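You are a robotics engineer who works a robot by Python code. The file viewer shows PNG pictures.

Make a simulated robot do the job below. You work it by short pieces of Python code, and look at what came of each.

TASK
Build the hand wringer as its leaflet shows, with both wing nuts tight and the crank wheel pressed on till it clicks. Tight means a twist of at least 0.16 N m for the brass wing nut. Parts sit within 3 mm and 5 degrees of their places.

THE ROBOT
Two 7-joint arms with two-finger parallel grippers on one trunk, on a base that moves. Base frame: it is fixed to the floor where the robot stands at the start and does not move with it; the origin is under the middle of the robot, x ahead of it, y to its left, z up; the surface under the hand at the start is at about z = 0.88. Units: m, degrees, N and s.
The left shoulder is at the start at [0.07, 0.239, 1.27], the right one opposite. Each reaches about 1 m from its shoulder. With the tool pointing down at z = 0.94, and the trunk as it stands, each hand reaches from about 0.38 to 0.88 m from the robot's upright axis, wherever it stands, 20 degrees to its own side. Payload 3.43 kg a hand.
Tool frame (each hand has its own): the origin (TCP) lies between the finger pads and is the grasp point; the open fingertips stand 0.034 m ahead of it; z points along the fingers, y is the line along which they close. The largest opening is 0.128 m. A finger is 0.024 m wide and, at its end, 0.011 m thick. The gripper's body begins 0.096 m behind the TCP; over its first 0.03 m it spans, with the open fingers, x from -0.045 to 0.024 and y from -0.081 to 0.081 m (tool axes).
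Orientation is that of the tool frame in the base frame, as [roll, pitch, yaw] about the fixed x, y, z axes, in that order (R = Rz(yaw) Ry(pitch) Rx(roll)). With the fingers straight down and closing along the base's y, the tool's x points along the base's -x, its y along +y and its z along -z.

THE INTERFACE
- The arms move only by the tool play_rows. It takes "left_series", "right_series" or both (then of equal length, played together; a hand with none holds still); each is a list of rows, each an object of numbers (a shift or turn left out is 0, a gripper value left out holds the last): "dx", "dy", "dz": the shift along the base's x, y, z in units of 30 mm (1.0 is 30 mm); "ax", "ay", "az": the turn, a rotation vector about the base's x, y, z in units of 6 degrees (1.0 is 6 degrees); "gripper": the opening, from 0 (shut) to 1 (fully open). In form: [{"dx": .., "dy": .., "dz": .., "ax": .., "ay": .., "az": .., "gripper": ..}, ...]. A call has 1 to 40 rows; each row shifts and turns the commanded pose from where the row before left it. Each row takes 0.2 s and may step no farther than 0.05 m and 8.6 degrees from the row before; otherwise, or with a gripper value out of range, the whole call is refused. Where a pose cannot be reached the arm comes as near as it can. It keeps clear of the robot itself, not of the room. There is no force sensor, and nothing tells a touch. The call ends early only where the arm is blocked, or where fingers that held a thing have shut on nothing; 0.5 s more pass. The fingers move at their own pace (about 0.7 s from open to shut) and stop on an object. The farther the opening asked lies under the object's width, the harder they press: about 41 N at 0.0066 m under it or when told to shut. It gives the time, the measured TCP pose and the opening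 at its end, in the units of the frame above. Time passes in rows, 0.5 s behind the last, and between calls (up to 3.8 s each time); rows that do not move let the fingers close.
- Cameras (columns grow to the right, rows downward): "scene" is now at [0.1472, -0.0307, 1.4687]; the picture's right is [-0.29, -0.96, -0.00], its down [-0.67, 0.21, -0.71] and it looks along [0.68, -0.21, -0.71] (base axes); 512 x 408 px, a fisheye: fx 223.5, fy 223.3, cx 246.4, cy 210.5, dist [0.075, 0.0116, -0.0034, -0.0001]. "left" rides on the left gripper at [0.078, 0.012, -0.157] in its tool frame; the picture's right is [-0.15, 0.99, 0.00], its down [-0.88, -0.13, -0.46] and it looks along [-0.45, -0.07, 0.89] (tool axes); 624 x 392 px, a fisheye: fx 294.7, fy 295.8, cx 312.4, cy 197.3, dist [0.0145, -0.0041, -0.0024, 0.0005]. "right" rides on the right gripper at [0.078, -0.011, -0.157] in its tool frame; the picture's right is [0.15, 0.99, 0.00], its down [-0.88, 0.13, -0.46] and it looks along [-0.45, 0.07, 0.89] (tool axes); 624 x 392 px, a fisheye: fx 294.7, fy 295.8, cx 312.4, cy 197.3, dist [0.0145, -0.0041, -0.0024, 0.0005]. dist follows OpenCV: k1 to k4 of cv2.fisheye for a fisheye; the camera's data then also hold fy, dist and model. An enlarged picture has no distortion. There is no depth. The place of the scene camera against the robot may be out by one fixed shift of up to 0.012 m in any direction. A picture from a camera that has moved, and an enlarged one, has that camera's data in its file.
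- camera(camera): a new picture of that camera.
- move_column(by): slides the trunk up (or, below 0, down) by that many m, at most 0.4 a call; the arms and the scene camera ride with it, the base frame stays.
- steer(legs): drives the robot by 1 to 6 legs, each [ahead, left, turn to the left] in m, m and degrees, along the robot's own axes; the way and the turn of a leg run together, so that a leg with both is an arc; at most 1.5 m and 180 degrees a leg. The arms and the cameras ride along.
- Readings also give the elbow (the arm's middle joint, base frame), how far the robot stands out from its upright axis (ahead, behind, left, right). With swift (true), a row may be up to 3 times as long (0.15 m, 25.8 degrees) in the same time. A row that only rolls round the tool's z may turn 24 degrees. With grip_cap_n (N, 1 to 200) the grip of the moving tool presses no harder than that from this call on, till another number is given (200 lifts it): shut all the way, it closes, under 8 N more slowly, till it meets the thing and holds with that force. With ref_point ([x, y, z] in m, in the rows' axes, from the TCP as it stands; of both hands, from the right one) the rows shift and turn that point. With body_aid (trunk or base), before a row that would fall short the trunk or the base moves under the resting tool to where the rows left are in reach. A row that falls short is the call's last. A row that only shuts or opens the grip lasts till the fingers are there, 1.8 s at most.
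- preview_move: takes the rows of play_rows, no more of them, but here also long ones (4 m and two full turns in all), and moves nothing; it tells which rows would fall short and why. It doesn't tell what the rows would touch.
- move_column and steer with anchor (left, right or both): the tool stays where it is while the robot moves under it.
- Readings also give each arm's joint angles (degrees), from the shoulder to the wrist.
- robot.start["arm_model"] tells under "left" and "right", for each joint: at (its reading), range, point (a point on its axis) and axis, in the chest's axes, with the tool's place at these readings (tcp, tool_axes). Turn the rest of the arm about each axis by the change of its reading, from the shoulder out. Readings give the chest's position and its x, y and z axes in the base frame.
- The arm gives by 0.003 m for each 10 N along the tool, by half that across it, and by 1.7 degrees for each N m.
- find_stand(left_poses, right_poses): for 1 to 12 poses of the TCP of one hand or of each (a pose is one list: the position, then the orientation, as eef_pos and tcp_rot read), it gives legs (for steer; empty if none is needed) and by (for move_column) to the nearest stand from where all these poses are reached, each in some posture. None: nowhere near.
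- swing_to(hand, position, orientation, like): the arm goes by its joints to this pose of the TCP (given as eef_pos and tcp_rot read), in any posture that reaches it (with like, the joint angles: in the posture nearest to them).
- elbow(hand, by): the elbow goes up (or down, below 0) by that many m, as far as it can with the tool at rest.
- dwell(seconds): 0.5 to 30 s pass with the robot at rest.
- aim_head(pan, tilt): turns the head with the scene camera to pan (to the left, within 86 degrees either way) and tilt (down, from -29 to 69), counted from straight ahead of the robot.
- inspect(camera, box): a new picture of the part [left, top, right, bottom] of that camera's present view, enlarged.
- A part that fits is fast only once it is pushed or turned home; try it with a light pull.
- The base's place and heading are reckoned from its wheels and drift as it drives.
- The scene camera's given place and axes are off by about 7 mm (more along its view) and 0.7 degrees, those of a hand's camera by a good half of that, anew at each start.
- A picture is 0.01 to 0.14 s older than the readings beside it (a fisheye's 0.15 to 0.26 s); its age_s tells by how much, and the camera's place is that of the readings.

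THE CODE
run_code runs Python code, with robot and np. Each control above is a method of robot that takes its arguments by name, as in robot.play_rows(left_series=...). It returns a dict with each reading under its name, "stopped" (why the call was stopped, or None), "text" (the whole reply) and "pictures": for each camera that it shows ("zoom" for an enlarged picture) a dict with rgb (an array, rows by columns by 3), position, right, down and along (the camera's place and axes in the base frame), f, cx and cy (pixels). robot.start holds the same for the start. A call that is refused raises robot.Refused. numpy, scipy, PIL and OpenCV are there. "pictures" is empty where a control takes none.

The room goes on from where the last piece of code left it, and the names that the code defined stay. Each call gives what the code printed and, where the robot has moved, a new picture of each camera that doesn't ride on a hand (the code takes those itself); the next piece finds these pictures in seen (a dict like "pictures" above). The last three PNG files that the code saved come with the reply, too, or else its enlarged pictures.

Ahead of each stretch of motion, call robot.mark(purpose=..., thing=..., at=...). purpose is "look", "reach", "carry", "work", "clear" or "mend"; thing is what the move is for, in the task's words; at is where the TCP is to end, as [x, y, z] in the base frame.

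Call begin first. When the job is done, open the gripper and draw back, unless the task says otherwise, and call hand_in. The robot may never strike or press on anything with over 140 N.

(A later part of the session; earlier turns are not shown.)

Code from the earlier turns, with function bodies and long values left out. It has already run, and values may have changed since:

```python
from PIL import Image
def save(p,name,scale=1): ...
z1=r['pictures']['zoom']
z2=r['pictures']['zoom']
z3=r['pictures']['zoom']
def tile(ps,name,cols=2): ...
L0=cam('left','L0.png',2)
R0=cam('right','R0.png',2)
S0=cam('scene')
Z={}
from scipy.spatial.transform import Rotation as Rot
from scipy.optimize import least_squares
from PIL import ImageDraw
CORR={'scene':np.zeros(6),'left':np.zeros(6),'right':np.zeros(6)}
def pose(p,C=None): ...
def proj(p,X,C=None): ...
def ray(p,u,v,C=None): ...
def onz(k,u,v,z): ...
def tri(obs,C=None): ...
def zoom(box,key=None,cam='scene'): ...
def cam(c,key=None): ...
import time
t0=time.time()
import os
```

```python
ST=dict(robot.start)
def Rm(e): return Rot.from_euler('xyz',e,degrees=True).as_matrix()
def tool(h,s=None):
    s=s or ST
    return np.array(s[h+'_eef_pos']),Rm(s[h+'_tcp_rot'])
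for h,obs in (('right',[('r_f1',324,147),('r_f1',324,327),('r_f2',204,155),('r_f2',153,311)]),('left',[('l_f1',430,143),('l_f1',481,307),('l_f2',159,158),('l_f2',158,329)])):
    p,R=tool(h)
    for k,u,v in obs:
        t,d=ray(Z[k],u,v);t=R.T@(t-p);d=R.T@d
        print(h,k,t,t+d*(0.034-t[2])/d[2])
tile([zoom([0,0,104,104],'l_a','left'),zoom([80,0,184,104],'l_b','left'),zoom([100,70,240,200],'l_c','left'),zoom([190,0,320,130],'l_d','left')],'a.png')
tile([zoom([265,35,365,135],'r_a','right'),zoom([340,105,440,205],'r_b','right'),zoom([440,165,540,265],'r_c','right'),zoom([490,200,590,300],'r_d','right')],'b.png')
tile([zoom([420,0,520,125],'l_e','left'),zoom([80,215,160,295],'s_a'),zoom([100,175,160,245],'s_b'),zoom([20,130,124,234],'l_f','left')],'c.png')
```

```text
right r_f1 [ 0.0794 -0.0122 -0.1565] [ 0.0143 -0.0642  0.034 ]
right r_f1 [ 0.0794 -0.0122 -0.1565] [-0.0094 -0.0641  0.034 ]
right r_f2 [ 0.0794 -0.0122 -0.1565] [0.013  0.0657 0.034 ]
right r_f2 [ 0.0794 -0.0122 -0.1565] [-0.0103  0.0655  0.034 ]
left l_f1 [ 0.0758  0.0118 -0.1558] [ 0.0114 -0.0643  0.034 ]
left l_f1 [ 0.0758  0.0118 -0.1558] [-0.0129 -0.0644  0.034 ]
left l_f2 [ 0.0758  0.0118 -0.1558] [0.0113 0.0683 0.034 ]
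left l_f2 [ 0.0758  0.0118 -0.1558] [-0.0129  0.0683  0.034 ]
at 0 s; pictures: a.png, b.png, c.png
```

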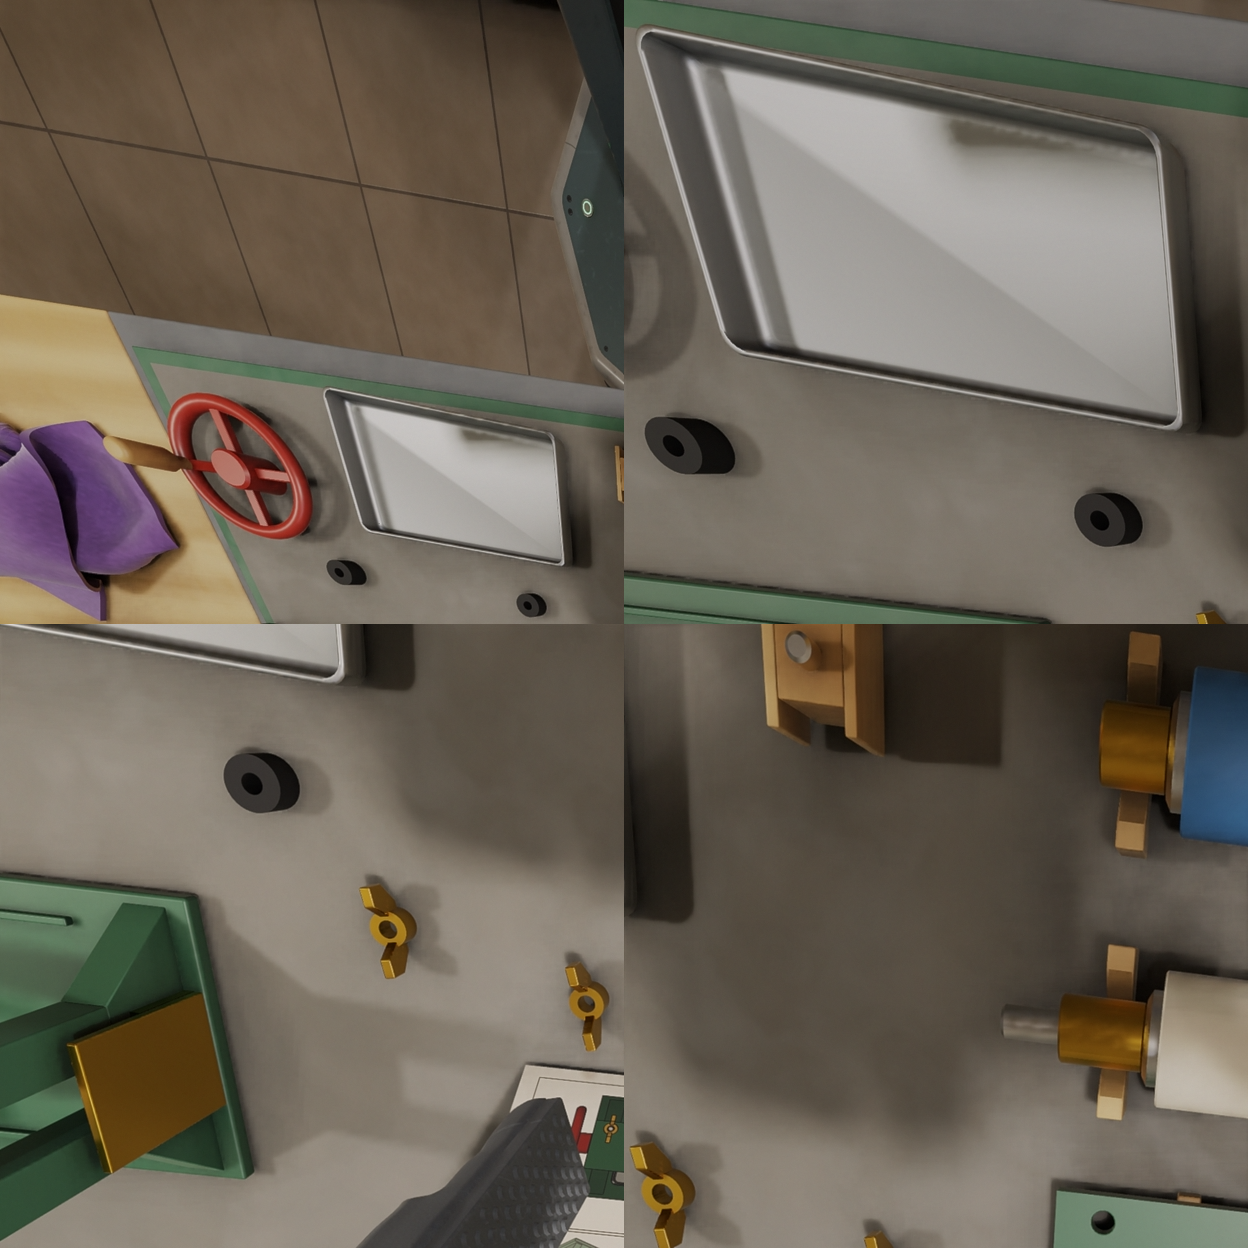

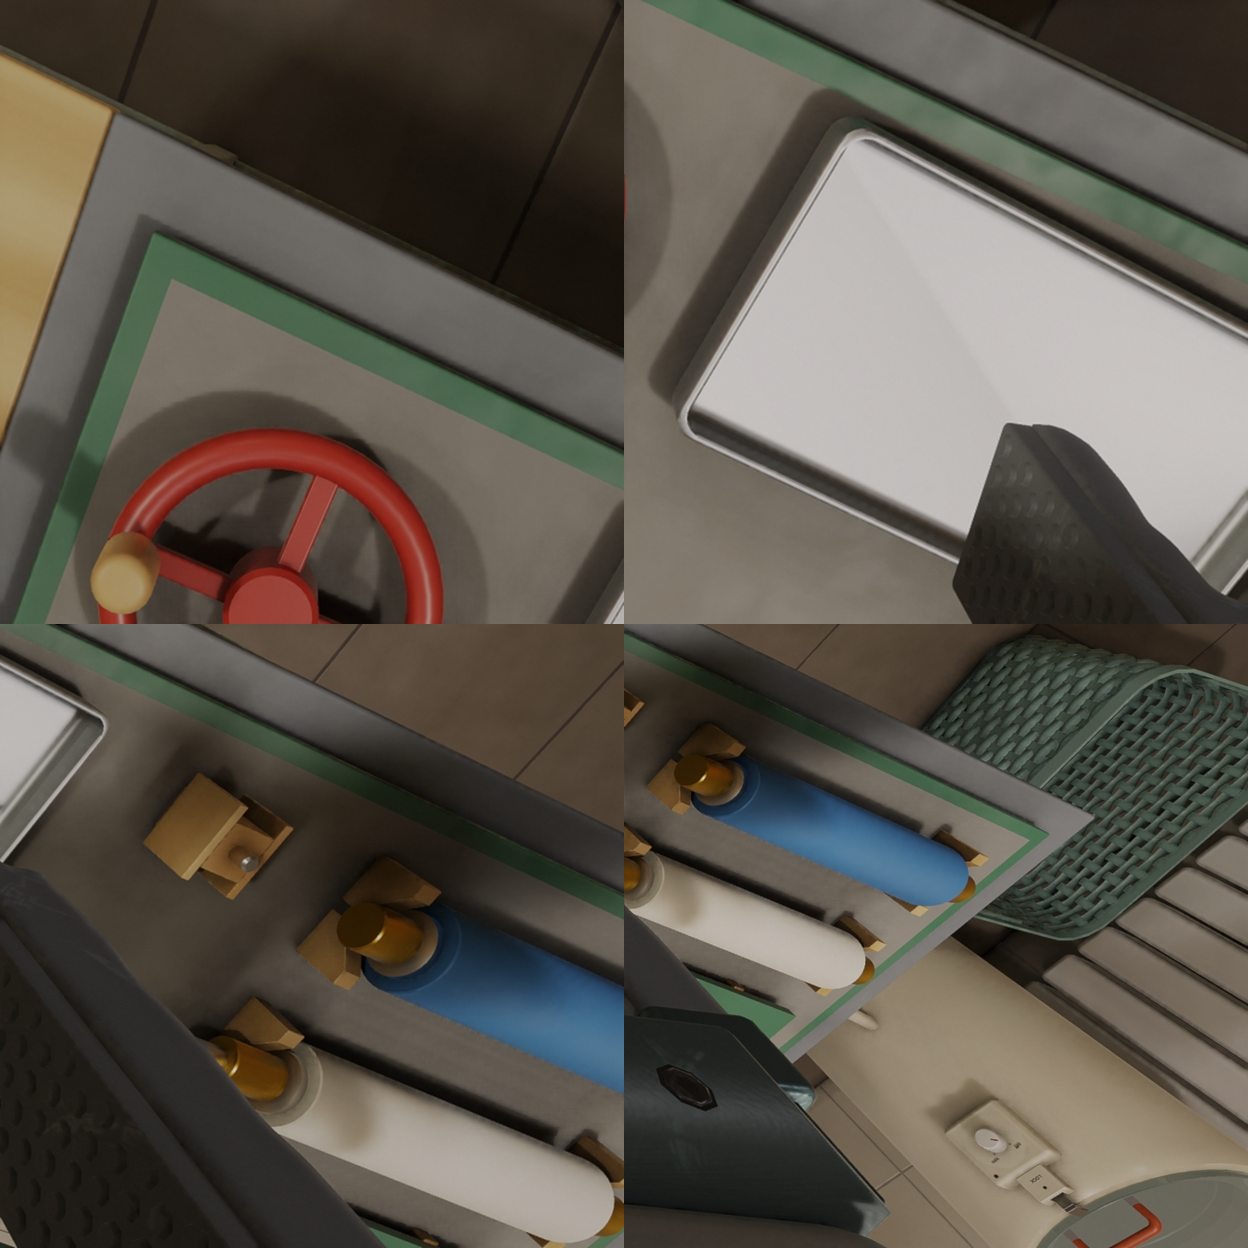

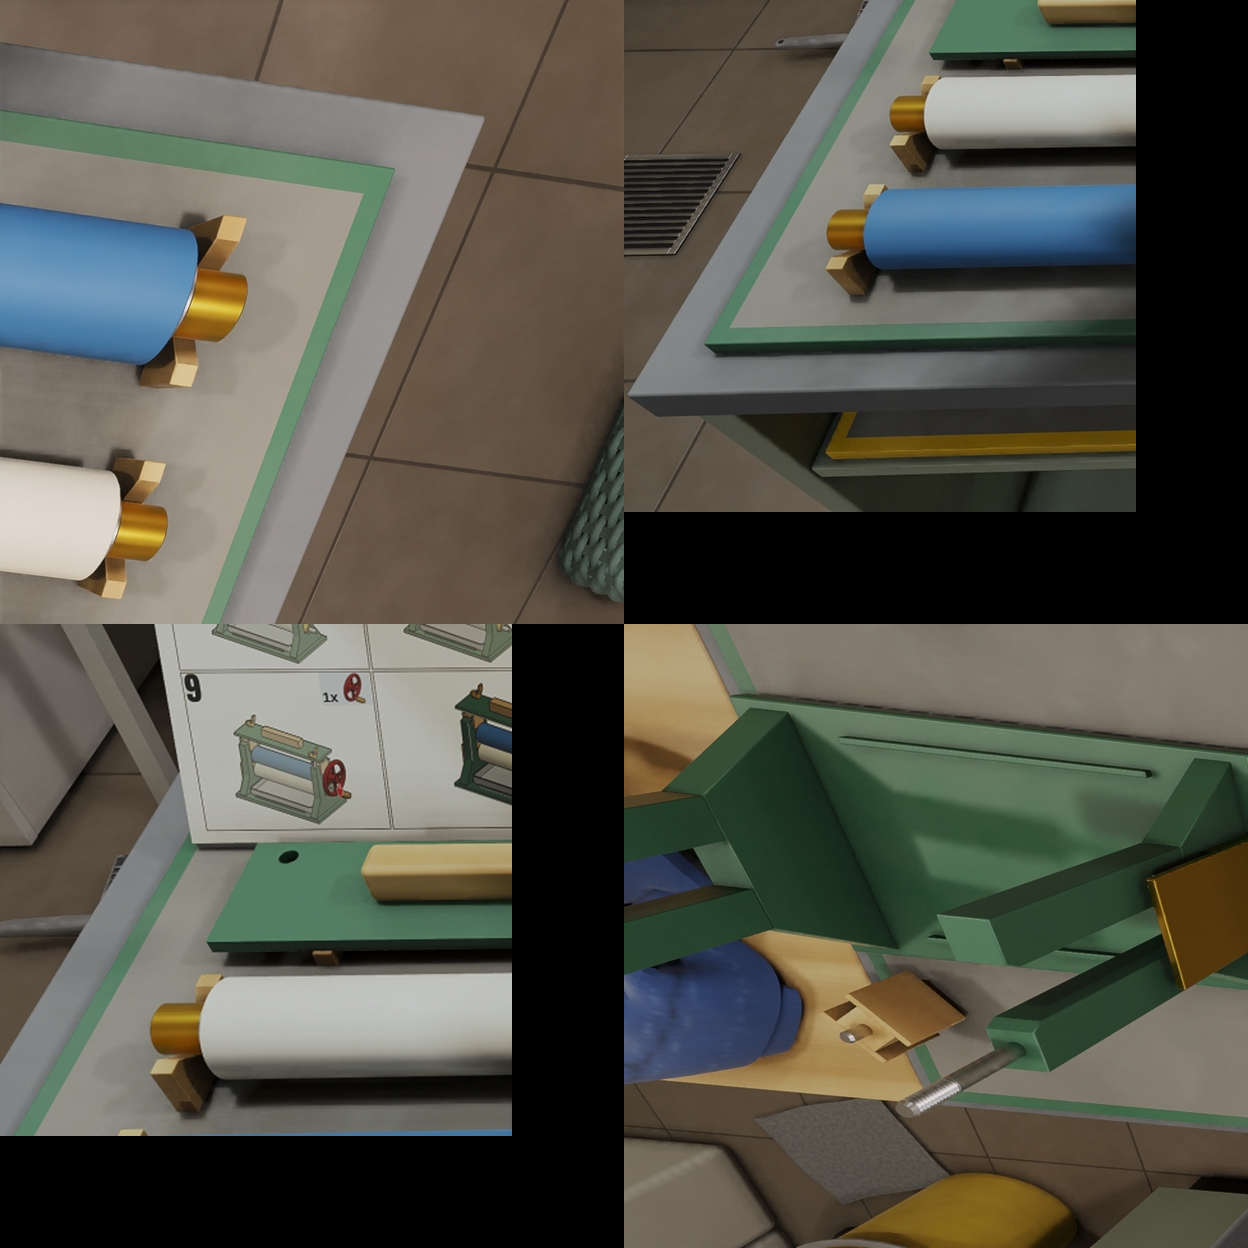

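```python
def orth(R):
    U,_,Vt=np.linalg.svd(R);return U@Vt
RD=Rm([180,0,180])
def camR(p): return orth(np.array([p['right'],p['down'],p['along']]).T)
Ml=RD.T@camR(L0); Mr=RD.T@camR(R0)
mir=lambda M: np.diag([1,-1,1])@M@np.diag([-1,1,1])
Ml_=orth((Ml+mir(Mr))/2); MOUNT={'left':(np.array([.078,.012,-.157]),Ml_),'right':(np.array([.078,-.011,-.157]),mir(Ml_))}
def toolof(p):
    t,M=MOUNT[p['cam']];R=camR(p)@M.T
    return np.array(p['position'])-R@t,R
print(toolof(L0),toolof(R0))
OBS={
'matNRi':[('s_wheel',469,460),('r_a',172,279),('l_a',155,363)],
'matNLi':[('s_a',105,329),('l_e',363,193),('r_d',405,210)],
'matNLo':[('s_a',81,346),('l_e',394,169),('r_d',423,209)],
'bufR':[('s_wheel',31,90),('l_b',48,446),('r_wheel',363,569)],
'bufL':[('s_nuts',443,329),('l_c',252,160),('r_f2',177,426)],
'nut1':[('s_nuts',307,227),('l_c',388,305),('r_f2',205,579)],
'nut2':[('s_nuts',79,185),('l_c',586,380)],
'wheel':[('s_wheel',235,234),('r_wheel',314,279),('l_a',229,467)],
'pin1':[('s_blk',250,212),('l_d',173,23),('r_c',250,240)],
'pin2':[('s_blk2',236,211),('l_f',223,413)],
'studL':[('s_frL',249,52),('l_f',282,485)],
'holeR':[('s_shaft',276,104),('l_d',479,598)],
'barNR':[('s_shaft',326,124),('l_d',432,567)],
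'barNL':[('s_b',207,319),('l_f2',382,119),('r_d',170,391)],
'leafc':[('s_nuts',165,131),('l_f1',369,87)],
'fRNi':[('s_frR',247,445),('l_f',165,89),('r_f1',530,430)],
'fRNo':[('s_frR',283,445),('l_f',128,84),('r_f1',477,412)],
'fRKi':[('s_frR',255,334),('l_f',81,172),('r_f1',470,584)],
'fLNo':[('s_frL',212,457),('l_c',164,284),('r_fr',559,302)],
'fLNi':[('s_frL',247,457),('l_c',125,280),('r_fr',531,291)],
}
FIX=[]
def tp(k,x):
    p,R=toolof(Z[k]);return p+R@np.array(x)
w=.064
for k,u,v,x in [('r_f1',324,147,[.0118,-w,.034]),('r_f1',324,327,[-.0118,-w,.034]),('r_f2',204,155,[.0118,w,.034]),('r_f2',153,311,[-.0118,w,.034]),
  ('l_f1',430,143,[.0118,-w,.034]),('l_f1',481,307,[-.0118,-w,.034]),('l_f2',159,158,[.0118,w,.034]),('l_f2',158,329,[-.0118,w,.034])]:
    FIX.append((k,u,v,tp(k,x),3))
for k,u,v,kk,x in [('s_rg',187,417,'R0',[-.0118,-w,.034]),('s_rg',226,433,'R0',[.0118,-w,.034]),('s_lg',213,453,'L0',[.0118,w,.034]),('s_lg',216,432,'L0',[-.0118,w,.034]),('s_lg',454,420,'L0',[.0118,-w,.034])]:
    FIX.append((k,u,v,tp(kk,x),3))
SAMEZ=[['matNRi','matNLi','matNLo'],['bufR','bufL'],['nut1','nut2'],['pin1','pin2'],['holeR','barNR','barNL'],['fRNi','fRNo','fLNo','fLNi']]
PTS={}
def BA(verbose=True):
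    names=list(OBS);cs=['scene','left','right']
    x0=np.concatenate([CORR[c] for c in cs]+[PTS[n] if n in PTS else tri(OBS[n])[0] for n in names])
    def res(x,rep=False):
        C={c:x[6*i:6*i+6] for i,c in enumerate(cs)};P={n:x[18+3*i:21+3*i] for i,n in enumerate(names)}
        r=[]
        for n in names:
            e=[proj(Z[k],P[n],C)[0]-[u,v] for k,u,v in OBS[n]]
            r+=[q/1.5 for q in e]
            if rep: print(n,P[n],[round(float(np.hypot(*q)),1) for q in e])
        for k,u,v,X,s in FIX:
            e=proj(Z[k],X,C)[0]-[u,v];r.append(e/s)
            if rep: print(k,e.round(1),end='; ')
        for g in SAMEZ:
            zz=np.array([P[n][2] for n in g]);r.append((zz-zz.mean())/0.0003)
        r.append(C['scene']/np.array([.01]*3+[.012]*3))
        for c in cs[1:]: r.append(C[c]/np.array([.004]*3+[.007]*3))
        return np.concatenate(r)
    s=least_squares(res,x0,loss='soft_l1',x_scale=0.001)
    for i,c in enumerate(cs): CORR[c]=s.x[6*i:6*i+6]
    for i,n in enumerate(names): PTS[n]=s.x[18+3*i:21+3*i]
    if verbose: res(s.x,True)
    sd=np.sqrt(np.diag(np.linalg.inv(s.jac.T@s.jac)))
    print();print(CORR);print(sd[:18].reshape(3,6),sd[18:24])
BA()
```

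```text
(array([0.6675, 0.0306, 1.1883]), array([[-1.    ,  0.0001,  0.0002],
       [ 0.0001,  1.    ,  0.0006],
       [-0.0002,  0.0006, -1.    ]])) (array([ 0.3741, -0.4368,  1.2429]), array([[-1.    ,  0.0001, -0.0002],
       [ 0.0001,  1.    ,  0.0006],
       [ 0.0002,  0.0006, -1.    ]]))
matNRi [ 0.3377 -0.4824  0.8868] [1.7, 0.6, 2.3]
matNLi [0.554  0.3305 0.8868] [1.3, 0.4, 4.1]
matNLo [0.5474 0.3417 0.8868] [0.7, 0.2, 0.5]
bufR [ 0.5166 -0.4112  0.9043] [0.8, 1.0, 0.4]
bufL [ 0.5773 -0.2252  0.9043] [0.5, 0.2, 0.4]
nut1 [ 0.6467 -0.1915  0.9003] [0.6, 0.4, 0.4]
nut2 [ 0.6957 -0.1079  0.9004] [0.2, 0.2]
wheel [ 0.4268 -0.4386  0.918 ] [2.1, 1.0, 2.0]
pin1 [ 0.4898 -0.0675  0.9386] [0.5, 0.8, 0.4]
pin2 [ 0.7343 -0.5677  0.9385] [1.3, 1.3]
studL [ 0.7103 -0.326   1.098 ] [0.0, 0.0]
holeR [ 0.6842 -0.0105  0.9059] [0.7, 0.5]
barNR [ 0.6686 -0.0275  0.9058] [0.5, 0.5]
barNL [0.7378 0.2335 0.9058] [0.7, 0.1, 0.6]
leafc [ 0.7239 -0.1503  0.8939] [0.9, 0.6]
fRNi [ 0.5621 -0.5149  0.9   ] [0.6, 1.0, 1.0]
fRNo [ 0.5574 -0.5333  0.9   ] [1.9, 0.7, 0.5]
fRKi [ 0.5951 -0.5241  0.9489] [0.7, 0.1, 0.5]
fLNo [ 0.6221 -0.2928  0.9002] [0.4, 0.9, 2.5]
fLNi [ 0.6175 -0.3108  0.9001] [2.3, 1.0, 1.7]
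r_f1 [0.8 0.4]; r_f1 [-0.6  0.7]; r_f2 [ 0.5 -3.2]; r_f2 [-1.   0.4]; l_f1 [ 0.6 -0.6]; l_f1 [1.4 0.5]; l_f2 [-1.2 -1. ]; l_f2 [-1.2  0.4]; s_rg [ 4.  -3.3]; s_rg [-4.5  0.6]; s_lg [ 0.3 -1.2]; s_lg [ 0.  -2.7]; s_lg [-3.8 -1. ]; 
{'scene': array([ 0.0076,  0.0116,  0.0097, -0.0107,  0.0106, -0.0141]), 'left': array([-0.0021,  0.0007,  0.0086,  0.001 , -0.0014, -0.0011]), 'right': array([-0.0015, -0.002 ,  0.003 , -0.0102, -0.0014, -0.0049])}
[[0.0021 0.0023 0.0009 0.0038 0.0029 0.0014]
 [0.0004 0.0008 0.0006 0.0036 0.0016 0.0018]
 [0.0005 0.0007 0.0006 0.0031 0.0018 0.002 ]] [0.0012 0.0008 0.0015 0.0013 0.0014 0.0015]
at 0 s; pictures: none, as the robot has not moved
```

```python
def Rz(a): return Rot.from_euler('z',a,degrees=True).as_matrix()
YAW=-15.0
T=lambda X: (Rz(YAW).T@np.array(X))
def tt(n,obs):
    X,e=tri(obs);print(n,T(X),e)
for n in PTS: print(n,T(PTS[n]))
tt('LNtop near in',[('s_frL',274,196),('l_f',315,292)])
tt('LNtop near out',[('s_frL',232,197),('l_f',361,296)])
tt('LNtop far out',[('s_frL',230,175),('l_f',382,341)])
tt('LFtop far out',[('s_frL',217,120),('l_f',425,448)])
tt('LFtop near out',[('s_frL',219,138),('l_f',409,406)])
tt('base NL',[('s_frL',195,466),('l_c',193,273),('r_fr',576,295)])
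tt('base NR',[('s_frR',300,453),('l_f',104,71),('r_f1',454,388)])
tt('base FL',[('s_frL',168,297),('l_c',247,553)])
tt('railN L',[('s_frL',289,438),('l_f',522,147),('r_fr',485,288)])
tt('railN R',[('s_frR',195,428),('l_f',216,114),('r_fr',230,197)])
tt('railF R',[('s_frR',135,288),('r_fr',165,349)])
tt('slotR far in',[('s_frR',226,275),('l_f',127,265)])
tt('RFtop near in',[('s_frR',286,113),('l_fr',30,375)])
for n,k,u,v,z in [('studR','s_frR',369,79,1.098),('trayFL','s_tray',57,165,.902),('trayFR','s_tray',427,172,.902),('trayNR','s_tray',471,354,.902),('trayNL','s_tray',52,348,.902)]:
    print(n,T(onz(k,u,v,z)))
tt('trayFL',[('s_tray',57,165),('l_b',558,429)])
tt('trayFR',[('s_tray',427,172),('l_b',104,353),('r_b',52,433)])
tt('trayNR',[('s_tray',471,354),('l_b',11,27),('r_b',225,123)])
tt('trayNL',[('s_tray',52,348),('l_b',532,126),('r_f2',562,128)])
tt('shaft',[('s_shaft',364,237),('l_shaft',106,275)])
tt('blue end',[('s_shaft',233,452),('r_c',362,302)])
tt('handle',[('s_wheel',397,176),('r_wheel',143,240)])
```

```text
matNRi [ 0.4511 -0.3786  0.8868]
matNLi [0.4496 0.4627 0.8868]
matNLo [0.4403 0.4717 0.8868]
bufR [ 0.6054 -0.2635  0.9043]
bufL [ 0.6159 -0.0681  0.9043]
nut1 [ 0.6743 -0.0176  0.9003]
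nut2 [0.7    0.0758 0.9004]
wheel [ 0.5258 -0.3132  0.918 ]
pin1 [0.4906 0.0616 0.9386]
pin2 [ 0.8562 -0.3583  0.9385]
studL [ 0.7704 -0.131   1.098 ]
holeR [0.6636 0.167  0.9059]
barNR [0.653  0.1465 0.9058]
barNL [0.6522 0.4164 0.9058]
leafc [0.7382 0.0422 0.8939]
fRNi [ 0.6762 -0.3519  0.9   ]
fRNo [ 0.6764 -0.3708  0.9   ]
fRKi [ 0.7105 -0.3522  0.9489]
fLNo [ 0.6767 -0.1219  0.9002]
fLNi [ 0.6769 -0.1404  0.9001]
LNtop near in [ 0.711  -0.141   1.0522] [0.1, 0.1]
LNtop near out [ 0.7088 -0.1198  1.0544] [0.9, 0.9]
LNtop far out [ 0.7298 -0.1216  1.0524] [0.3, 0.3]
LFtop far out [ 0.7815 -0.1215  1.052 ] [0.6, 0.6]
LFtop near out [ 0.7591 -0.1191  1.0547] [0.1, 0.1]
base NL [ 0.6718 -0.1116  0.8962] [1.7, 1.8, 0.4]
base NR [ 0.6712 -0.3803  0.8992] [0.7, 0.4, 0.4]
base FL [ 0.8195 -0.1114  0.8979] [0.1, 0.1]
railN L [ 0.6856 -0.1665  0.9041] [1.3, 0.5, 0.9]
railN R [ 0.6862 -0.3254  0.9044] [0.6, 0.3, 0.8]
railF R [ 0.8037 -0.3255  0.9034] [0.1, 0.1]
slotR far in [ 0.7589 -0.3518  0.9503] [0.3, 0.3]
RFtop near in [ 0.7529 -0.3466  1.0593] [1.0, 1.0]
studR [ 0.7198 -0.3602  1.098 ]
trayFL [ 0.5772 -0.0204  0.902 ]
trayFR [ 0.5684 -0.2197  0.902 ]
trayNR [ 0.4592 -0.2155  0.902 ]
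trayNL [ 0.4671 -0.0146  0.902 ]
trayFL [ 0.5709 -0.0199  0.9098] [0.3, 0.3]
trayFR [ 0.5632 -0.2165  0.9103] [0.9, 0.6, 0.5]
trayNR [ 0.4554 -0.2133  0.908 ] [0.4, 0.1, 0.4]
trayNL [ 0.4626 -0.0153  0.9087] [1.0, 0.4, 0.8]
shaft [0.5905 0.1235 0.9132] [0.1, 0.1]
blue end [0.5003 0.1558 0.9139] [0.1, 0.1]
handle [ 0.5261 -0.3595  0.9496] [0.2, 0.2]
at 0 s; pictures: none, as the robot has not moved
```

```python
src=r'''
from scipy.spatial import ConvexHull
from scipy.ndimage import map_coordinates, gaussian_filter
def prism(poly,y0,y1):  # polygon in (x,z) extruded along y
    n=len(poly);V=np.array([[x,y0,z] for x,z in poly]+[[x,y1,z] for x,z in poly],float)
    E=[(i,(i+1)%n) for i in range(n)]+[(n+i,n+(i+1)%n) for i in range(n)]+[(i,n+i) for i in range(n)]
    return dict(k='p',V=V,E=E)
def box(x0,x1,y0,y1,z0,z1,**kw): return dict(prism([(x0,z0),(x1,z0),(x1,z1),(x0,z1)],y0,y1),**kw)
def cyl(a,b,r,ends=(0,1),sil=True,**kw): return dict(k='c',V=np.array([a,b],float),r=r,ends=ends,sil=sil,**kw)
def poseR(q): return Rz(q[5])@Rot.from_euler('x',q[3],degrees=True).as_matrix()@Rot.from_euler('y',q[4],degrees=True).as_matrix()
def world(o,q,D,key=None):
    R=poseR(q);t=np.array(q[:3])
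    if OB[o].get('held') and key is not None:
        p,Rt=Z[key]['tools'][OB[o]['held']];t=p+Rt@t;R=Rt@R
    out=[]
    for pr in MODELS[OB[o]['m']](D):
        pr=dict(pr)
        if pr['k']=='c':
            a=pr['V'][1]-pr['V'][0];a/=np.linalg.norm(a);e=np.eye(3)[np.argmin(abs(a))];e1=np.cross(a,e);e1/=np.linalg.norm(e1)
            pr['e']=(R@e1,R@np.cross(a,e1),R@a)
        pr['V']=pr['V']@R.T+t;out.append(pr)
    return out
def curves(pr):
    if pr.get('noedge'): return []
    if pr['k']=='p': return [('e',e) for i,e in enumerate(pr['E']) if 'only' not in pr or i in pr['only']]
    return ([('s',1),('s',-1)] if pr['sil'] else [])+[('c',e) for e in pr['ends']]
def evalc(pr,c,t,eye):
    V=pr['V'];t=t[:,None]
    if c[0]=='e': return V[c[1][0]]*(1-t)+V[c[1][1]]*t
    e1,e2,a=pr['e'];r=pr['r']
    if c[0]=='c': return V[c[1]]+r*(np.cos(2*np.pi*t)*e1+np.sin(2*np.pi*t)*e2)
    w=eye-V[0];w=w-a*(w@a);d=np.linalg.norm(w);w/=d;ca=min(r/d,1);n=w*ca+c[1]*np.cross(a,w)*np.sqrt(1-ca*ca)
    return V[0]*(1-t)+V[1]*t+r*n
def occluded(X,eye,prs,eps=0.00015):
    occ=np.zeros(len(X),bool);d=eye-X
    for pr in prs:
        if pr.get('noocc'): continue
        if 'eq' not in pr:
            if pr['k']=='p': pr['eq']=ConvexHull(pr['V']).equations
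            else:
                e1,e2,a=pr['e'];an=np.linspace(0,2*np.pi,48,endpoint=False);N=np.cos(an)[:,None]*e1+np.sin(an)[:,None]*e2
                pr['eq']=np.vstack([np.c_[N,-N@pr['V'][0]-pr['r']],np.r_[-a,a@pr['V'][0]],np.r_[a,-a@pr['V'][1]]])
        eq=pr['eq'];f0=X@eq[:,:3].T+eq[:,3]+eps;fd=d@eq[:,:3].T;fd=np.where(abs(fd)<1e-12,1e-12,fd)
        s=-f0/fd
        lo=np.where(fd<0,s,0).max(1).clip(0);hi=np.where(fd>0,s,1).min(1).clip(None,1)
        occ|=hi>lo
    return occ
def gripocc(key):
    out=[];p=Z[key]
    for h,(t,R) in p['tools'].items():
        w=p['w'][h]/2
        bs=[box(-.0125,.0125,s*w,s*(w+.012),-.02,.0345) for s in (1,-1)]+[box(-.013,.013,s*w,s*(w+.018),-.1,.008) for s in (1,-1)]+[box(-.045,.025,-.083,.083,-.14,-.095)]
        for b in bs: b['V']=b['V']@R.T+t;out.append(b)
    return out
def samples(key,objs,others=(),step=7):
    p=Z[key];eye=pose(p)[0];H,W=p['rgb'].shape[:2]
    Wd={o:world(o,OB[o]['q'],DIM,key) for o in list(objs)+list(others)}
    allp=sum(Wd.values(),[])+gripocc(key);S=[]
    for o in objs:
        for i,pr in enumerate(Wd[o]):
            for c in curves(pr):
                X=evalc(pr,c,np.linspace(0,1,17),eye)
                if ((X-eye)@p['along']).min()<0.02: continue
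                uv=proj(p,X);Lp=np.linalg.norm(np.diff(uv,axis=0),axis=1).sum()
                if Lp<6 or uv[:,0].max()<0 or uv[:,1].max()<0 or uv[:,0].min()>W or uv[:,1].min()>H: continue
                n=int(np.clip(Lp/step,2,80));t=(np.arange(n)+.5)/n
                if c[0]!='c': t=.05+.9*t
                X=evalc(pr,c,t,eye);uv=proj(p,X)
                ok=(uv[:,0]>4)&(uv[:,1]>4)&(uv[:,0]<W-5)&(uv[:,1]<H-5)
                if not ok.any(): continue
                ok[ok]=~occluded(X[ok],eye,allp)
                if not ok.any(): continue
                t=t[ok];uv=uv[ok];tg=proj(p,evalc(pr,c,t+1e-3,eye))-uv;tg/=np.linalg.norm(tg,axis=1)[:,None]+1e-12
                S.append(dict(key=key,o=o,i=i,c=c,t=t,uv=uv,n=np.c_[-tg[:,1],tg[:,0]],sc=p['f']/((X[ok]-eye)@p['along']).mean()/1000))
    return S
def search(S,rad,thr=1.6):
    out=[]
    for s in S:
        p=Z[s['key']]
        if 'g' not in p: p['g']=np.stack([gaussian_filter(np.sqrt(p['rgb'][...,c].astype(np.float32)+8)*20,0.8) for c in range(3)])
        R=max(2.0,min(rad*s['sc'],60));o=np.arange(-R-1,R+1.01,.5);n=s['n'];tg=np.c_[n[:,1],-n[:,0]]
        Pp=s['uv'][:,None,None,:]+o[None,:,None,None]*n[:,None,None,:]+np.array([-2.5,0,2.5])[None,None,:,None]*tg[:,None,None,:]
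        I=np.stack([map_coordinates(p['g'][c],[Pp[...,1]-PO,Pp[...,0]-PO],order=1,mode='nearest').mean(2) for c in range(3)],-1)
        G=np.sqrt(((I[:,2:]-I[:,:-2])**2).mean(-1));oo=o[1:-1]
        pk=np.zeros_like(G,bool);pk[:,1:-1]=(G[:,1:-1]>=G[:,:-2])&(G[:,1:-1]>G[:,2:])
        sc=np.where(pk&(G>thr),np.sqrt(G)*np.exp(-.5*(oo/(R*.8))**2),0);j=sc.argmax(1);ok=sc.max(1)>0
        if not ok.any(): continue
        j=j.clip(1,len(oo)-2);ar=np.arange(len(j));a,b,c=G[ar,j-1],G[ar,j],G[ar,j+1]
        off=oo[j]+.5*.5*(a-c)/np.minimum(a-2*b+c,-1e-6)
        s2=dict(s);s2.update(t=s['t'][ok],uv=s['uv'][ok],n=n[ok],m=(s['uv']+off[:,None]*n)[ok]);out.append(s2)
    return out
PO=0.0
def resid(S,Q,D,C):
    r=[];Wd={};by={}
    for s in S: by.setdefault(s['key'],[]).append(s)
    for key,ss in by.items():
        p=Z[key];eye=pose(p,C)[0];X=[]
        for s in ss:
            kk=(s['o'],key if OB[s['o']].get('held') else None)
            if kk not in Wd: Wd[kk]=world(s['o'],Q[s['o']],D,key)
            X.append(evalc(Wd[kk][s['i']],s['c'],s['t'],eye))
        r.append(((proj(p,np.vstack(X),C)-np.vstack([s['m'] for s in ss]))*np.vstack([s['n'] for s in ss])).sum(1))
    return np.concatenate(r)
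def fit(views,free,dims=(),cams=(),others=(),rads=(2,1.2,.8,.5),extra=None,verbose=True):
    # views: list of keys or dict key->objs; free: {obj: indices}
    if not isinstance(views,dict): views={k:list(free) for k in views}
    idx=[('q',o,i) for o in free for i in free[o]]+[('d',d,0) for d in dims]+[('c',c,i) for c in cams for i in range(6)]
    get=lambda a: OB[a[1]]['q'][a[2]] if a[0]=='q' else DIM[a[1]] if a[0]=='d' else CORR[a[1]][a[2]]
    x=np.array([get(a) for a in idx],float);x00=x.copy()
    sg=np.array([(.02 if a[2]<3 else 20) if a[0]=='q' else .002 if a[0]=='d' else CSIG(a[1])[a[2]] for a in idx])
    for j,a in enumerate(idx):
        if a[0]=='c': x00[j]=0
    def un(x):
        Q={o:np.array(OB[o]['q'],float) for o in OB};D=dict(DIM);C={c:v.copy() for c,v in CORR.items()}
        for a,v in zip(idx,x):
            if a[0]=='q': Q[a[1]][a[2]]=v
            elif a[0]=='d': D[a[1]]=v
            else: C[a[1]][a[2]]=v
        return Q,D,C
    for rad in rads:
        S=search(sum([samples(k,views[k],[o for o in others if o not in views[k]]) for k in views],[]),rad)
        f=lambda x: resid(S,*un(x))
        r=f(x);J=np.stack([(f(x+np.eye(len(x))[j]*sg[j]*1e-3)-r)/1e-3 for j in range(len(x))],1)
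        if extra:
            g=lambda x: extra(*un(x))
            re=g(x);Je=np.stack([(g(x+np.eye(len(x))[j]*sg[j]*1e-3)-re)/1e-3 for j in range(len(x))],1)
        sc=np.concatenate([np.full(len(s['t']),max(.7,s['sc']*rad*.3)) for s in S]);dx=np.zeros(len(x))
        for it in range(12):
            w=1/(1+((r+J@dx)/(sc*(2 if it<3 else 1)))**2)/3.0**2
            A=J.T@(J*w[:,None])+np.eye(len(x));b=J.T@(w*r)+(x-x00)/sg
            if extra: A=A+Je.T@Je;b=b+Je.T@re
            dx=-np.linalg.solve(A,b)
        x=x+dx*sg;Q,D,C=un(x)
        for o in free: OB[o]['q']=Q[o]
        DIM.update(D);CORR.update(C)
    r=r+J@dx;sd=np.sqrt(np.diag(np.linalg.inv(A)))*sg
    if verbose:
        print('n',len(r),'med',round(float(np.median(abs(r))),2))
        for o in free:
            q=OB[o]['q'];print(o,(q[:3] if OB[o].get('held') else T(q[:3])),q[3:].round(2),'sd',np.array([sd[j]*(1000 if a[2]<3 else 1) for j,a in enumerate(idx) if a[:2]==('q',o)]).round(2))
        if dims: print({d:round(DIM[d]*1000,1) for d in dims})
        for c in cams: print(c,(CORR[c]*1000).round(1),'sd',np.array([sd[j]*1000 for j,a in enumerate(idx) if a[:2]==('c',c)]).round(1))
def over(key,objs,others=(),step=5):
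    p=Z[key];a=(255*(p['rgb']/255.)**.75).astype(np.uint8);im=Image.fromarray(a);d=ImageDraw.Draw(im)
    for s in samples(key,objs,[o for o in others if o not in objs],step):
        for u,v in s['uv']: d.rectangle([u-.5,v-.5,u+.6,v+.6],fill=(255,0,255))
    return im
def CSIG(c): return [.01]*3+[.012]*3 if c=='scene' else [.004]*3+[.007]*3 if c in('left','right') else [.0005]*3+[.0015]*3
'''
exec(src)
def m_frame(D):
    P=[box(-D['bw'],D['bw'],-D['bl'],D['bl'],-D['bt'],0,noedge=True)]
    for s in (1,-1):
        y0,y1=s*D['yi'],s*D['yo']
        P.append(dict(prism([(-D['fw'],0),(D['fw'],0),(D['pw'],D['kz']),(-D['pw'],D['kz'])],y0,y1),only=[0,1,3,4,5,7,8,9,10,11]))
        for e in (1,-1):
            P.append(dict(prism([(e*D['sw'],D['kz']),(e*D['pw'],D['kz']),(e*D['pw'],D['tz']),(e*(D['sw']+D['cx']),D['tz']),(e*D['sw'],D['tz']-D['cz'])],y0,y1),only=[1,2,3,4,6,7,8,9,10,12,13,14]))
        P.append(cyl([s*D['sx'],s*D['sy'],D['tz']],[s*D['sx'],s*D['sy'],D['sz']],D['sr']))
        P.append(box(s*D['r0'],s*D['r1'],-D['rl'],D['rl'],0,D['rh']))
    P.append(box(-.03,.03,.1285,.1325,.03,.085,noedge=True))
    return P
def m_block(D):
    return [box(-D['kc'],D['kc'],-D['ki'],D['ki'],0,D['kh'])]+[box(-D['kf'],D['kf'],s*D['ki'],s*D['ko'],0,D['kh']) for s in(1,-1)]+[cyl([0,0,D['kh']],[0,0,D['kp']],D['kr'])]
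def m_buf(D): return [cyl([0,0,0],[0,0,D['uh']],D['ur']),cyl([0,0,0],[0,0,D['uh']],D['ui'],ends=(1,),sil=False,noocc=True)]
def m_blue(D): return [cyl([0,-D['ol'],0],[0,D['ol'],0],D['or']),cyl([0,-D['cl'],0],[0,D['cl'],0],D['cr']),cyl([0,-D['jl'],0],[0,D['jl'],0],D['jr'])]
def m_white(D): return m_blue(D)[:2]+[cyl([0,-D['jl2'],0],[0,D['jl3'],0],D['jr']),cyl([0,-D['hl'],0],[0,0,0],D['hr'],ends=(0,))]
def m_bar(D): return [box(-D['aw'],D['aw'],-D['al'],D['al'],-D['at'],0),box(-.01,.01,-.05,.05,0,.02,noedge=True)]+[cyl([s*D['ax'],s*D['ay'],-.003],[s*D['ax'],s*D['ay'],0],D['ar'],ends=(1,),sil=False,noocc=True) for s in(1,-1)]
def m_tray(D):
    P=[box(s*D['tw'],s*(D['tw']-.002),-D['tl']+.005,D['tl']-.005,0,D['th'],only=[11]) for s in(1,-1)]
    P+=[box(-D['tw']+.005,D['tw']-.005,s*D['tl'],s*(D['tl']-.002),0,D['th'],only=[2]) for s in(1,-1)]
    return P
MODELS=dict(frame=m_frame,block=m_block,buf=m_buf,blue=m_blue,white=m_white,bar=m_bar,tray=m_tray)
DIM=dict(bw=.075,bl=.135,bt=.012,yi=.106,yo=.124,fw=.069,pw=.035,kz=.05,sw=.0135,tz=.152,cx=.003,cz=.003,sx=.025,sy=.115,sz=.197,sr=.004,r0=.0575,r1=.0605,rl=.08,rh=.004,
 kc=.0125,ki=.0105,ko=.0145,kf=.02,kh=.04,kp=.05,kr=.0037,uh=.016,ur=.012,ui=.0045,ol=.1,cl=.104,cr=.018,jl=.13,jr=.0125,jl2=.137,jl3=.127,hl=.157,hr=.006,aw=.036,al=.135,at=.006,ax=.025,ay=.115,ar=.005,tw=.055,tl=.1,th=.02)
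DIM['or']=.025
B=lambda x: Rz(YAW)@np.array(x,float)
OB={}
def add(n,m,x,yaw,**kw): OB[n]=dict(m=m,q=np.r_[B(x),0,0,yaw],**kw)
add('frame','frame',[.745,-.246,.9],-15);add('blk1','block',[.4906,.0616,.888],-12);add('blk2','block',[.8562,-.3583,.888],20)
add('bufR','buf',[.6054,-.2635,.888],0);add('bufL','buf',[.6159,-.0681,.888],0)
add('blue','blue',[.5003,.2858,.914],-15);add('white','white',[.5905,.281,.914],-15);add('bar','bar',[.6886,.2815,.906],-15);add('tray','tray',[.513,-.116,.888],-17)
for k in Z: Z[k]['tools']={'left':toolof(L0),'right':toolof(R0)};Z[k]['w']={'left':.128,'right':.128}
fit(['s_frL','s_frR','l_f','l_fr','l_c','r_fr','r_f1'],{'frame':[0,1,2,5]},dims=['yi','yo','fw','pw','kz','sw','tz','cx','cz','sx','sy','sz','sr','r0','r1','rl','rh'])
tile([over(k,['frame']) for k in ['s_frL','s_frR','l_f','r_fr']],'a.png')
tile([over(k,list(OB)) for k in ['s_blk2','l_d','l_e','s_tray']],'b.png')
```

```text
n 3119 med 0.45
frame [ 0.7456 -0.2462  0.8996] [  0.     0.   -14.97] sd [0.06 0.09 0.17 0.03]
{'yi': np.float64(105.4), 'yo': np.float64(125.1), 'fw': np.float64(69.9), 'pw': np.float64(35.8), 'kz': np.float64(50.3), 'sw': np.float64(13.1), 'tz': np.float64(153.3), 'cx': np.float64(2.8), 'cz': np.float64(4.6), 'sx': np.float64(25.0), 'sy': np.float64(115.3), 'sz': np.float64(197.7), 'sr': np.float64(3.7), 'r0': np.float64(59.0), 'r1': np.float64(59.1), 'rl': np.float64(80.0), 'rh': np.float64(3.0)}
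at 0 s; pictures: a.png, b.png
```

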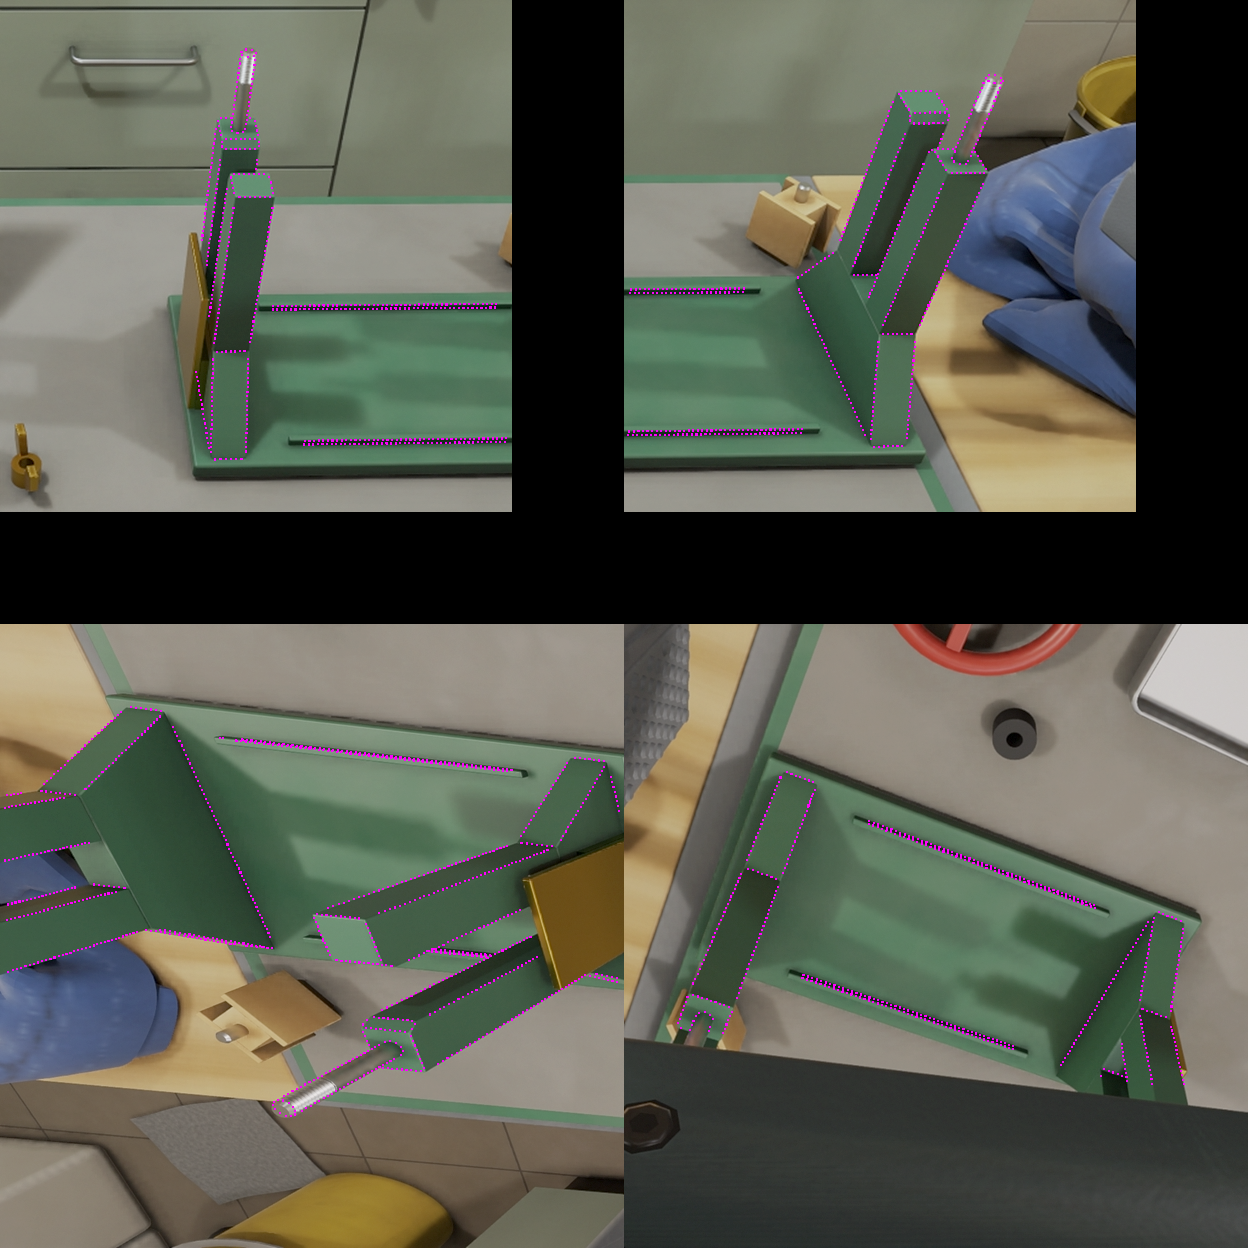

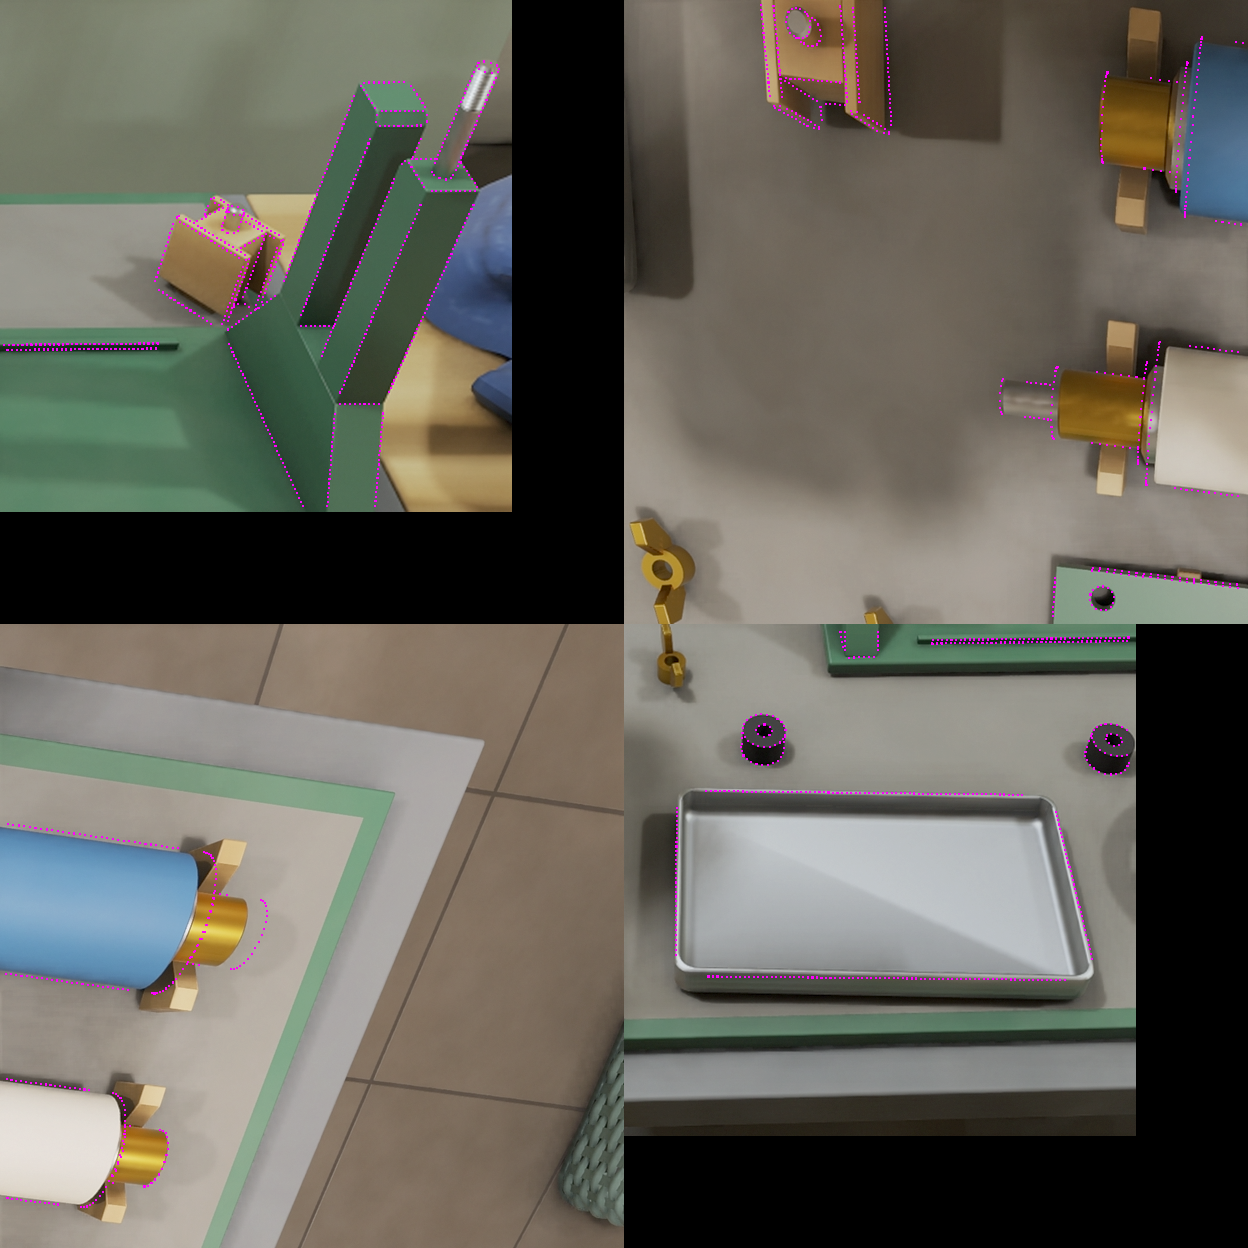

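```python
DIM.update(r0=.057,r1=.061,ol=.097,cl=.1,jl=.126,jl3=.126,jl2=.135,jr=.012,kh=.036,kp=.046);DIM['or']=.024
OB['blue']['q'][:3]=B([.5003,.2818,.914]);OB['blk1']['q'][2]=.892;OB['blk2']['q'][2]=.892
def snap(key,camn,box):
    z=zoom(box,key,camn);z['tools']=CUR['tools'];z['w']=CUR['w'];return z
CUR=dict(tools=Z['L0']['tools'],w=Z['L0']['w'])
snap('l_g','left',[280,0,400,130]);snap('l_h','left',[265,100,365,180]);snap('s_c','scene',[140,200,210,280])
fit(['l_d','l_e','l_g','l_shaft','s_shaft','s_a','s_b','s_c','r_c','r_d'],{'blue':[0,1,2,5],'white':[0,1,2,5]},dims=['ol','or','cl','cr','jl','jr','jl2','jl3','hl','hr'])
fit(['s_blk','s_blk2','l_d','l_f','r_c'],{'blk1':[0,1,2,5],'blk2':[0,1,2,5]},dims=['kc','ki','ko','kf','kh','kp','kr'],others=['frame'])
fit(['s_wheel','s_nuts','s_tray','l_b','l_c','r_wheel','r_f2'],{'bufR':[0,1,2],'bufL':[0,1,2]},dims=['uh','ur','ui'])
fit(['s_shaft','s_b','s_c','l_d','l_h','l_f2'],{'bar':[0,1,2,5]},dims=['aw','al','at','ax','ay','ar'])
OB['tray']['q'][2]=.89
fit(['s_tray','l_b','r_b','r_f2'],{'tray':[0,1,2,5]},dims=['tw','tl'])
tile([over(k,list(OB)) for k in ['s_blk','r_c','l_shaft','l_b']],'b.png')
for nm,P in dict(tray=[.513,-.116,.93],frame=[.745,-.246,.94],frameHi=[.745,-.246,1.17],white=[.59,.281,.93],bar=[.69,.281,.94],blk2=[.856,-.358,.93],nutL=[.77,-.131,1.13],nutR=[.72,-.361,1.13]).items():
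    for h in('left','right'):
        r=robot.find_stand(**{h+'_poses':[list(B(P))+[180,0,180-15+(-90 if h=='left' else 90)]]});print(nm,h,r['text'][:150].replace('\n',' '))
```

```text
n 2229 med 0.27
blue [0.5003 0.2817 0.9136] [  0.     0.   -14.98] sd [0.06 0.11 0.14 0.05]
white [0.5903 0.2818 0.9137] [  0.     0.   -14.93] sd [0.07 0.1  0.14 0.04]
{'ol': np.float64(97.9), 'or': np.float64(24.0), 'cl': np.float64(101.9), 'cr': np.float64(17.0), 'jl': np.float64(126.2), 'jr': np.float64(12.2), 'jl2': np.float64(135.5), 'jl3': np.float64(126.4), 'hl': np.float64(156.7), 'hr': np.float64(6.0)}
n 774 med 0.46
blk1 [0.4905 0.0618 0.8923] [  0.     0.   -15.43] sd [0.1  0.07 0.52 0.34]
blk2 [ 0.8572 -0.3589  0.892 ] [ 0.    0.   20.46] sd [0.32 0.45 0.62 0.74]
{'kc': np.float64(12.1), 'ki': np.float64(10.8), 'ko': np.float64(14.5), 'kf': np.float64(19.9), 'kh': np.float64(36.4), 'kp': np.float64(46.5), 'kr': np.float64(3.9)}
n 416 med 0.21
bufR [ 0.6055 -0.2634  0.8884] [0. 0. 0.] sd [0.15 0.15 0.38]
bufL [ 0.6156 -0.0681  0.8888] [0. 0. 0.] sd [0.15 0.16 0.4 ]
{'uh': np.float64(15.6), 'ur': np.float64(12.0), 'ui': np.float64(4.3)}
n 813 med 0.21
bar [0.6883 0.2818 0.9066] [  0.     0.   -14.94] sd [0.11 0.14 0.2  0.04]
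{'aw': np.float64(36.0), 'al': np.float64(134.8), 'at': np.float64(8.1), 'ax': np.float64(25.1), 'ay': np.float64(115.0), 'ar': np.float64(4.9)}
n 609 med 0.26
tray [ 0.5131 -0.1162  0.8897] [  0.     0.   -17.73] sd [0.08 0.1  0.14 0.08]
{'tw': np.float64(54.5), 'tl': np.float64(99.7)}
tray left legs: [[0.0, -0.075, 0.0]] by: 0.0
tray right legs: [] by: 0.0
frame left legs: [[0.0, -0.225, 0.0], [0.0, 0.0, -30.0]] by: 0.0
frame right legs: [] by: -0.1
frameHi left legs: [[0.0, -0.375, 0.0], [0.0, 0.0, -15.0]] by: 0.0
frameHi right legs: [] by: 0.1
white left legs: [] by: 0.0
white right legs: [[0.075, 0.075, 0.0]] by: 0.0
bar left legs: [[0.075, -0.075, 0.0]] by: 0.0
bar right legs: [[0.075, 0.075, 0.0], [0.0, 0.0, 15.0]] by: 0.0
blk2 left legs: [[0.0, -0.3, 0.0], [0.0, 0.0, -60.0]] by: 0.0
blk2 right legs: [[0.075, -0.075, 0.0], [0.0, 0.0, 15.0]] by: 0.0
nutL left legs: [[0.075, -0.075, 0.0], [0.0, 0.0, -30.0]] by: 0.1
nutL right legs: [[0.075, 0.0, 0.0]] by: 0.0
nutR left legs: [[0.0, -0.375, 0.0], [0.0, 0.0, -15.0]] by: 0.0
nutR right legs: [] by: 0.0
at 0 s; pictures: scene, b.png
```

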